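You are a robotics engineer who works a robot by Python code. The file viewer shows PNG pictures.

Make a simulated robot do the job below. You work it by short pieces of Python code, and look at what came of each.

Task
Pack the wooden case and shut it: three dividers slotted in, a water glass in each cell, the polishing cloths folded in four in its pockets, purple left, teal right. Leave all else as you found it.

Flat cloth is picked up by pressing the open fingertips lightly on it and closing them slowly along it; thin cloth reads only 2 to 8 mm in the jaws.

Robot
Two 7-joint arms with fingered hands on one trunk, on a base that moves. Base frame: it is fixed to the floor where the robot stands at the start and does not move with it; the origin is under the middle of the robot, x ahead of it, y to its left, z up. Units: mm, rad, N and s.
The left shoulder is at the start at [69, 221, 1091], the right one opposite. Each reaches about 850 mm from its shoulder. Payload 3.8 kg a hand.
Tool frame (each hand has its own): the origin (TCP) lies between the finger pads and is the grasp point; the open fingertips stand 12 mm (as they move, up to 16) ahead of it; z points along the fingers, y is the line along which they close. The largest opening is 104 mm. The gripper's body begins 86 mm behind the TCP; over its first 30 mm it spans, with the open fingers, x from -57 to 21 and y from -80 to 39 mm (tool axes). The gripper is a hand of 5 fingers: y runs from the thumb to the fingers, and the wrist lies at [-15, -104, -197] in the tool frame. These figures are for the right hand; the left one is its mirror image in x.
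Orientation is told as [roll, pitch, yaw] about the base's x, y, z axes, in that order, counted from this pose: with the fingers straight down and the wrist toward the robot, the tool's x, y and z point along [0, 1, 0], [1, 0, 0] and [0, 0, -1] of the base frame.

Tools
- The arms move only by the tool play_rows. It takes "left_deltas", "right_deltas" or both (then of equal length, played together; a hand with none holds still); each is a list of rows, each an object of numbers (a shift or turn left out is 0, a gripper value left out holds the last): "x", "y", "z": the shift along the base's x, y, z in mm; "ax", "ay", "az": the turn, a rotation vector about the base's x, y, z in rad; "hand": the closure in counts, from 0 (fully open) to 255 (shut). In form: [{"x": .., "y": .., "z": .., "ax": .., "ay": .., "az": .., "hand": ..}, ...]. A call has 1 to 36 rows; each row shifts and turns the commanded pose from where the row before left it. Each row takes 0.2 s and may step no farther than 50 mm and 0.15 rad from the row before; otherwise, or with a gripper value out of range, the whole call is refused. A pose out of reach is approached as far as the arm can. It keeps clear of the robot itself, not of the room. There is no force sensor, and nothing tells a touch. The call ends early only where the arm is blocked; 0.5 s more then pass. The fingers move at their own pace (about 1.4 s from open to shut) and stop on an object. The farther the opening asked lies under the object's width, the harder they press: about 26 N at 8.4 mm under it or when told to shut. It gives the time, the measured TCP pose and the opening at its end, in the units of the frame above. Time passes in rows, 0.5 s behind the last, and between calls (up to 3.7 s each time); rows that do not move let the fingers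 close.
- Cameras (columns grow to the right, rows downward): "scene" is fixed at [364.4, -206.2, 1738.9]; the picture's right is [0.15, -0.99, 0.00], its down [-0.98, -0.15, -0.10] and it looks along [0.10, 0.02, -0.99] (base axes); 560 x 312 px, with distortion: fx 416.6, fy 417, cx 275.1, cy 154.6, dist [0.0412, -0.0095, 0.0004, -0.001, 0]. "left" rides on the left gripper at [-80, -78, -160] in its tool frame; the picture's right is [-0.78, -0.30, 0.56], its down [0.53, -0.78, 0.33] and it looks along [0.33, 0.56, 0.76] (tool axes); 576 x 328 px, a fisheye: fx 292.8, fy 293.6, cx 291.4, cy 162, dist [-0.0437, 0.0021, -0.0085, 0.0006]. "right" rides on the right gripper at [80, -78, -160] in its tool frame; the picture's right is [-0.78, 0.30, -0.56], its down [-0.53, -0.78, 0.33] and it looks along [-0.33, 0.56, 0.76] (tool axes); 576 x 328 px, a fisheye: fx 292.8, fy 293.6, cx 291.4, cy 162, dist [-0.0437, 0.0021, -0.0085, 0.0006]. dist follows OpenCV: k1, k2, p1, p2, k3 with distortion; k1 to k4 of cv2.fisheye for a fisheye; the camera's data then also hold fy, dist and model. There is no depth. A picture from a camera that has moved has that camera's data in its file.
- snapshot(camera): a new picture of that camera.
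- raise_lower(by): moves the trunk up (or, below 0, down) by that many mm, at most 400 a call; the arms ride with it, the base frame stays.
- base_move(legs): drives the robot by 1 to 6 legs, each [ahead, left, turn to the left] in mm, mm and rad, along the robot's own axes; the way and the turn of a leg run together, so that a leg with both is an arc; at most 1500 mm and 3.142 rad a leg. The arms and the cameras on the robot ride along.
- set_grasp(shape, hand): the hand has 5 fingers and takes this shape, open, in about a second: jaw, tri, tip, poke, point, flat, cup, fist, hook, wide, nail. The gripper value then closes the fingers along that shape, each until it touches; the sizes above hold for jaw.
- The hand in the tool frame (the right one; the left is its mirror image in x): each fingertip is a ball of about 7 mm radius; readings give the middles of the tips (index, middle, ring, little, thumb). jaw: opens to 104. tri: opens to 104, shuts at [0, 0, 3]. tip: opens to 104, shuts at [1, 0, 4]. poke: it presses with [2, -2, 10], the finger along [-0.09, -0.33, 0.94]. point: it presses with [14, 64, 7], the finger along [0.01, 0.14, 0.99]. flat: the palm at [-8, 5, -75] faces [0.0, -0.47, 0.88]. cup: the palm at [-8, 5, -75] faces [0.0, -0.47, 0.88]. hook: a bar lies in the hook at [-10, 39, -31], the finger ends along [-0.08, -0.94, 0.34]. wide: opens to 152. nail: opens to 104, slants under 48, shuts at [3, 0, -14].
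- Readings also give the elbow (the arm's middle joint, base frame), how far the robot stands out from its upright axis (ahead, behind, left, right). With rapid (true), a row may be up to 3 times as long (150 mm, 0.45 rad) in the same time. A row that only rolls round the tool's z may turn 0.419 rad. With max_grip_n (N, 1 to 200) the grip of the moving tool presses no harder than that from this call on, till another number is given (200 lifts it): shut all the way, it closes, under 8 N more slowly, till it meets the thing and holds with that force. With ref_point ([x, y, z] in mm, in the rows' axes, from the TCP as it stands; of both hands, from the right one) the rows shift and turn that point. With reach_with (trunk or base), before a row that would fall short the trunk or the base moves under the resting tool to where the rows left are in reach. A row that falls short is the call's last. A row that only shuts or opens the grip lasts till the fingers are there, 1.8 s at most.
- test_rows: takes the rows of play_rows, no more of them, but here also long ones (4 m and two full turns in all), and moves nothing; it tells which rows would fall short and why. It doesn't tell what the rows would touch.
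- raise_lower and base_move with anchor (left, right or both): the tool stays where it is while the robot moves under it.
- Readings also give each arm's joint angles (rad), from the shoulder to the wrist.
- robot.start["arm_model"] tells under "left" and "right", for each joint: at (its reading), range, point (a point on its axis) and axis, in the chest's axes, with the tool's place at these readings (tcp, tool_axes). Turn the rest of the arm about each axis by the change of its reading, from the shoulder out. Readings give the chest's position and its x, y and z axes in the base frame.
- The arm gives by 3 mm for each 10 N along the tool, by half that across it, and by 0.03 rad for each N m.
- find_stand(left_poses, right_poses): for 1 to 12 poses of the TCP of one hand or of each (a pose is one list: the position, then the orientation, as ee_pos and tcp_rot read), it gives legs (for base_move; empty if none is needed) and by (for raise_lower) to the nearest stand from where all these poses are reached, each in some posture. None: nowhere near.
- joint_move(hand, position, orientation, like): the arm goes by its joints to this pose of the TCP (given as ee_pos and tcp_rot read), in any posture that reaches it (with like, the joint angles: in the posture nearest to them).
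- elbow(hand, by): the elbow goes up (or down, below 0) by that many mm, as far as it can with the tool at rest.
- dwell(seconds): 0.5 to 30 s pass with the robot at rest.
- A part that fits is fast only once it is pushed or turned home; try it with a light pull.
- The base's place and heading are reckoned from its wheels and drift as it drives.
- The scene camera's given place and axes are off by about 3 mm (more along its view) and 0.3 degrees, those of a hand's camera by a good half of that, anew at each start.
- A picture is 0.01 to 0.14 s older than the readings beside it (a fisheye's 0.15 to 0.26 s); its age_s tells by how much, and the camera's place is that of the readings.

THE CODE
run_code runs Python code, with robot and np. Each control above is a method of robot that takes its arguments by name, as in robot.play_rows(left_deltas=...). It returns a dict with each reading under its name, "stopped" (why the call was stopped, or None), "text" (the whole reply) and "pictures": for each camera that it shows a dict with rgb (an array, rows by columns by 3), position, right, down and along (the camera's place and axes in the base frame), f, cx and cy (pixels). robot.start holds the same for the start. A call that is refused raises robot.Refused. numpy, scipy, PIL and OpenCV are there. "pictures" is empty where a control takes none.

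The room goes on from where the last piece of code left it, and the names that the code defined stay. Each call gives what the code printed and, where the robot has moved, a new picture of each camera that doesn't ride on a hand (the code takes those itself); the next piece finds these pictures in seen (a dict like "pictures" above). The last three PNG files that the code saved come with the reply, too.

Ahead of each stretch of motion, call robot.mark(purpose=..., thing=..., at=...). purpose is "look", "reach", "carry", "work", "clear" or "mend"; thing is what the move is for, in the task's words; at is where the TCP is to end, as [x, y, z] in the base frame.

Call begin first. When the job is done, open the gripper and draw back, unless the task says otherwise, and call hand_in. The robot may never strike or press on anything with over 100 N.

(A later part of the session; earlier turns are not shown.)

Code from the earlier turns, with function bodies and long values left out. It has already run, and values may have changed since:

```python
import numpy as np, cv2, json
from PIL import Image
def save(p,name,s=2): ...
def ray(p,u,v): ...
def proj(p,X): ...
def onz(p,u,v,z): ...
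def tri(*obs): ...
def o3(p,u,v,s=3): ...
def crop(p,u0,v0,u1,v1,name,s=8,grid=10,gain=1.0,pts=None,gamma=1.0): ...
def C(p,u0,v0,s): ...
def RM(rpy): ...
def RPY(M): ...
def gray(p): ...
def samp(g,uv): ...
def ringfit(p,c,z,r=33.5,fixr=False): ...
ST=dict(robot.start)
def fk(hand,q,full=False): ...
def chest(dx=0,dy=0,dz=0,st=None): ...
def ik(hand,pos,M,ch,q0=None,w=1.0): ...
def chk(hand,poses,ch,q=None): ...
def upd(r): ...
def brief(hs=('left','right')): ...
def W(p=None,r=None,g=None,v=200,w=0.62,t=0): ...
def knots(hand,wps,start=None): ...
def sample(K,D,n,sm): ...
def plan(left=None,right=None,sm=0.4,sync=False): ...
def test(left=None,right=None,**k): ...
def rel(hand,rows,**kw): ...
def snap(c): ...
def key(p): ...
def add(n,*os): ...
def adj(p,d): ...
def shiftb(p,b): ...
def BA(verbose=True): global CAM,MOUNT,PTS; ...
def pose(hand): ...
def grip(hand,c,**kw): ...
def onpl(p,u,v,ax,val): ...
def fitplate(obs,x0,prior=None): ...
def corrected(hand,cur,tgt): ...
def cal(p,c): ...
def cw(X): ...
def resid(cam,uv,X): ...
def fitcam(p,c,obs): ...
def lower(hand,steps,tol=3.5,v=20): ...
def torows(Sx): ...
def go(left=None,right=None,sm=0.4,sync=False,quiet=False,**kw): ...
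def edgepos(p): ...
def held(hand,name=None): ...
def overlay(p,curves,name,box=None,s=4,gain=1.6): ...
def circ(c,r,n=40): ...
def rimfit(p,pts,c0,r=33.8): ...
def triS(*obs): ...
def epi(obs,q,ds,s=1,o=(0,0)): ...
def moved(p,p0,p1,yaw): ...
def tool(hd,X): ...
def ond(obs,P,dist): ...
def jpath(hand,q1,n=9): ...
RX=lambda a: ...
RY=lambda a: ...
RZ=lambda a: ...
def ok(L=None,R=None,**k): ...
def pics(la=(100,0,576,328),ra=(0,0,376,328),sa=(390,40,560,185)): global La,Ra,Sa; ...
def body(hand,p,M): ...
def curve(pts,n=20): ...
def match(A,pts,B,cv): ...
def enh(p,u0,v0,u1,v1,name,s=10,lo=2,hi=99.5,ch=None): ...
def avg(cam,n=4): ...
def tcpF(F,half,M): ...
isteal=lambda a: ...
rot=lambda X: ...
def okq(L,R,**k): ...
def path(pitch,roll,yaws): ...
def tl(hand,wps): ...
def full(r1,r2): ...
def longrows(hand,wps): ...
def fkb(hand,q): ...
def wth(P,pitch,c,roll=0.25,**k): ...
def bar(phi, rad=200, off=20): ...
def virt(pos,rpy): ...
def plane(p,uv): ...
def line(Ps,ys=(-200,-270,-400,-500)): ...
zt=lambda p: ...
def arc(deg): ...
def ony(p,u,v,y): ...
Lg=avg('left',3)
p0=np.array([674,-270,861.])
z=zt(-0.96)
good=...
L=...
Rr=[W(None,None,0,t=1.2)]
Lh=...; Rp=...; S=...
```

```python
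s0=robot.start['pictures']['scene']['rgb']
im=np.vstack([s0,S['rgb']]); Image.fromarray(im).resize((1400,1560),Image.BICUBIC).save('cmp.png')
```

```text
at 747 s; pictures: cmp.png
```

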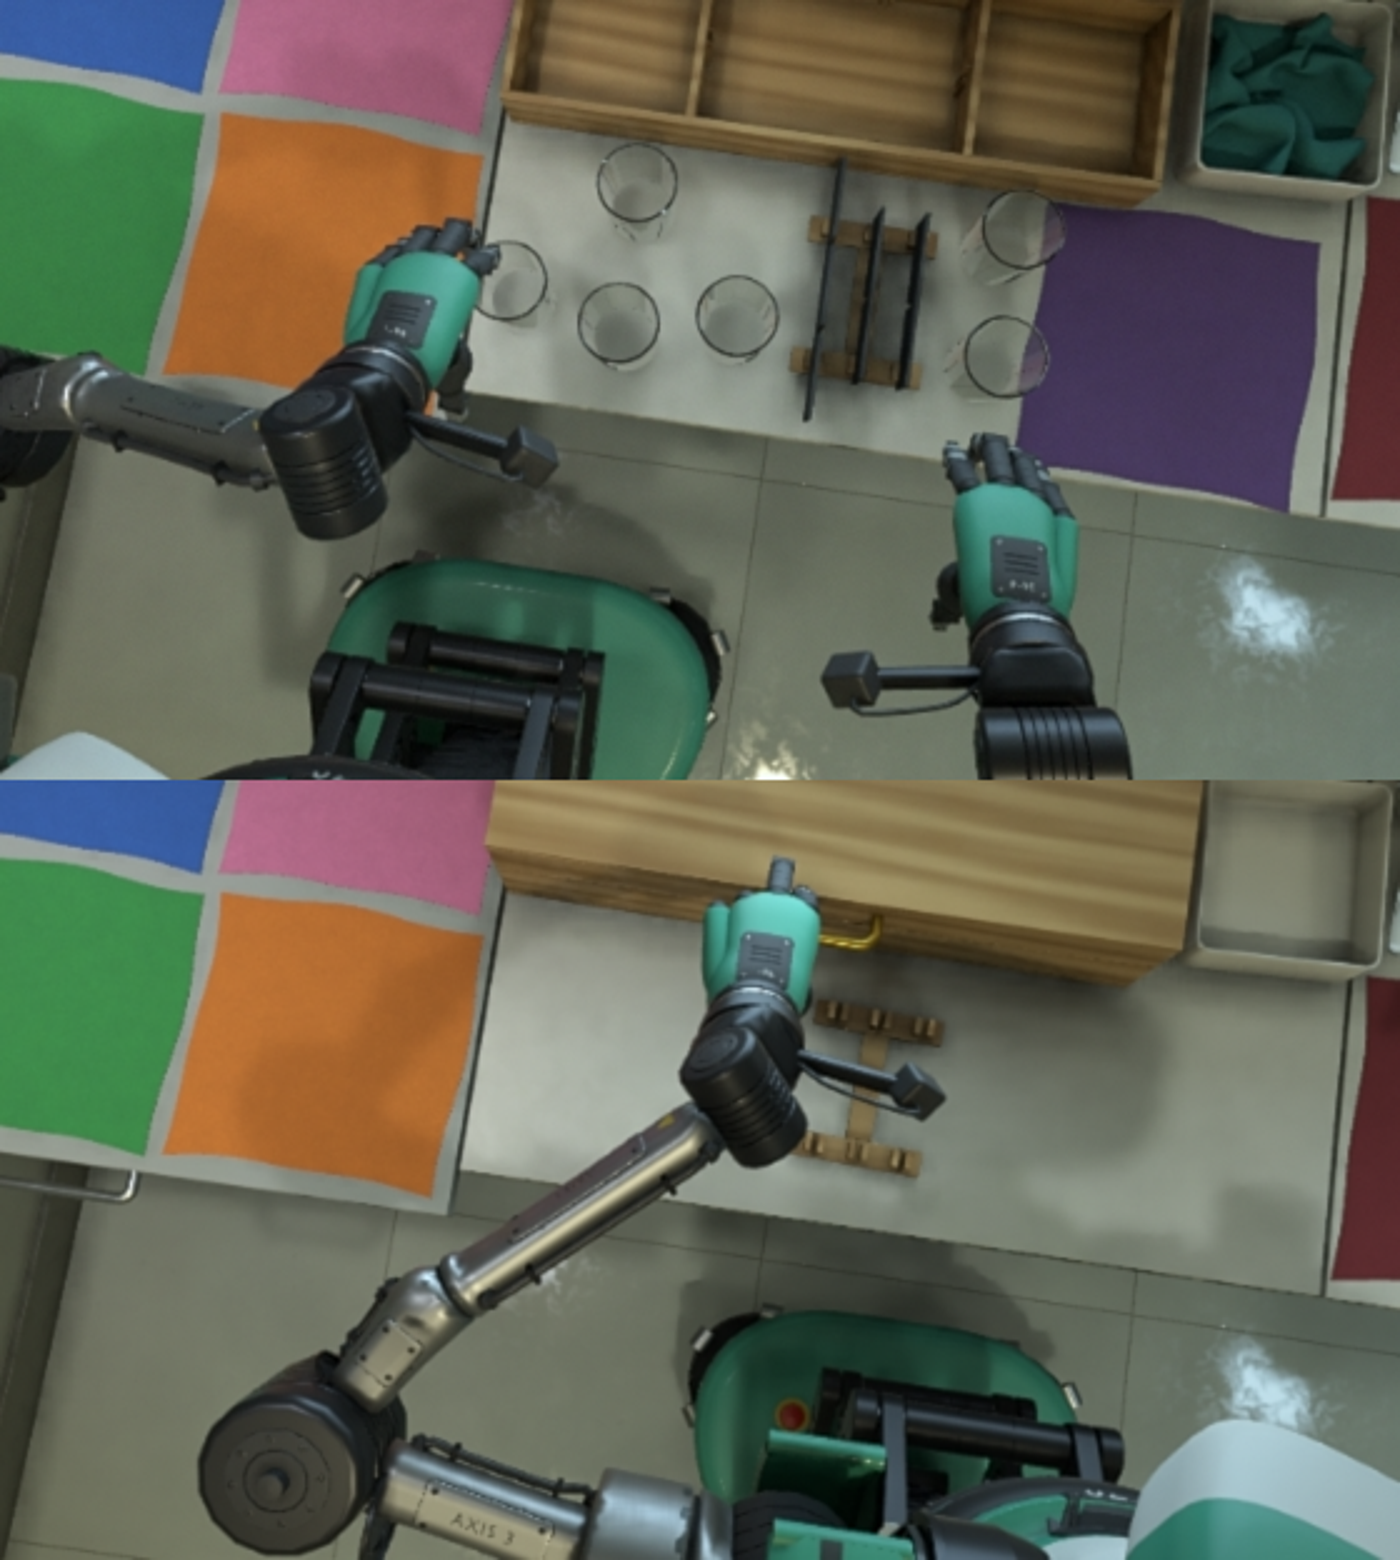

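Request:
hand_in()

```text
Handed in.
```

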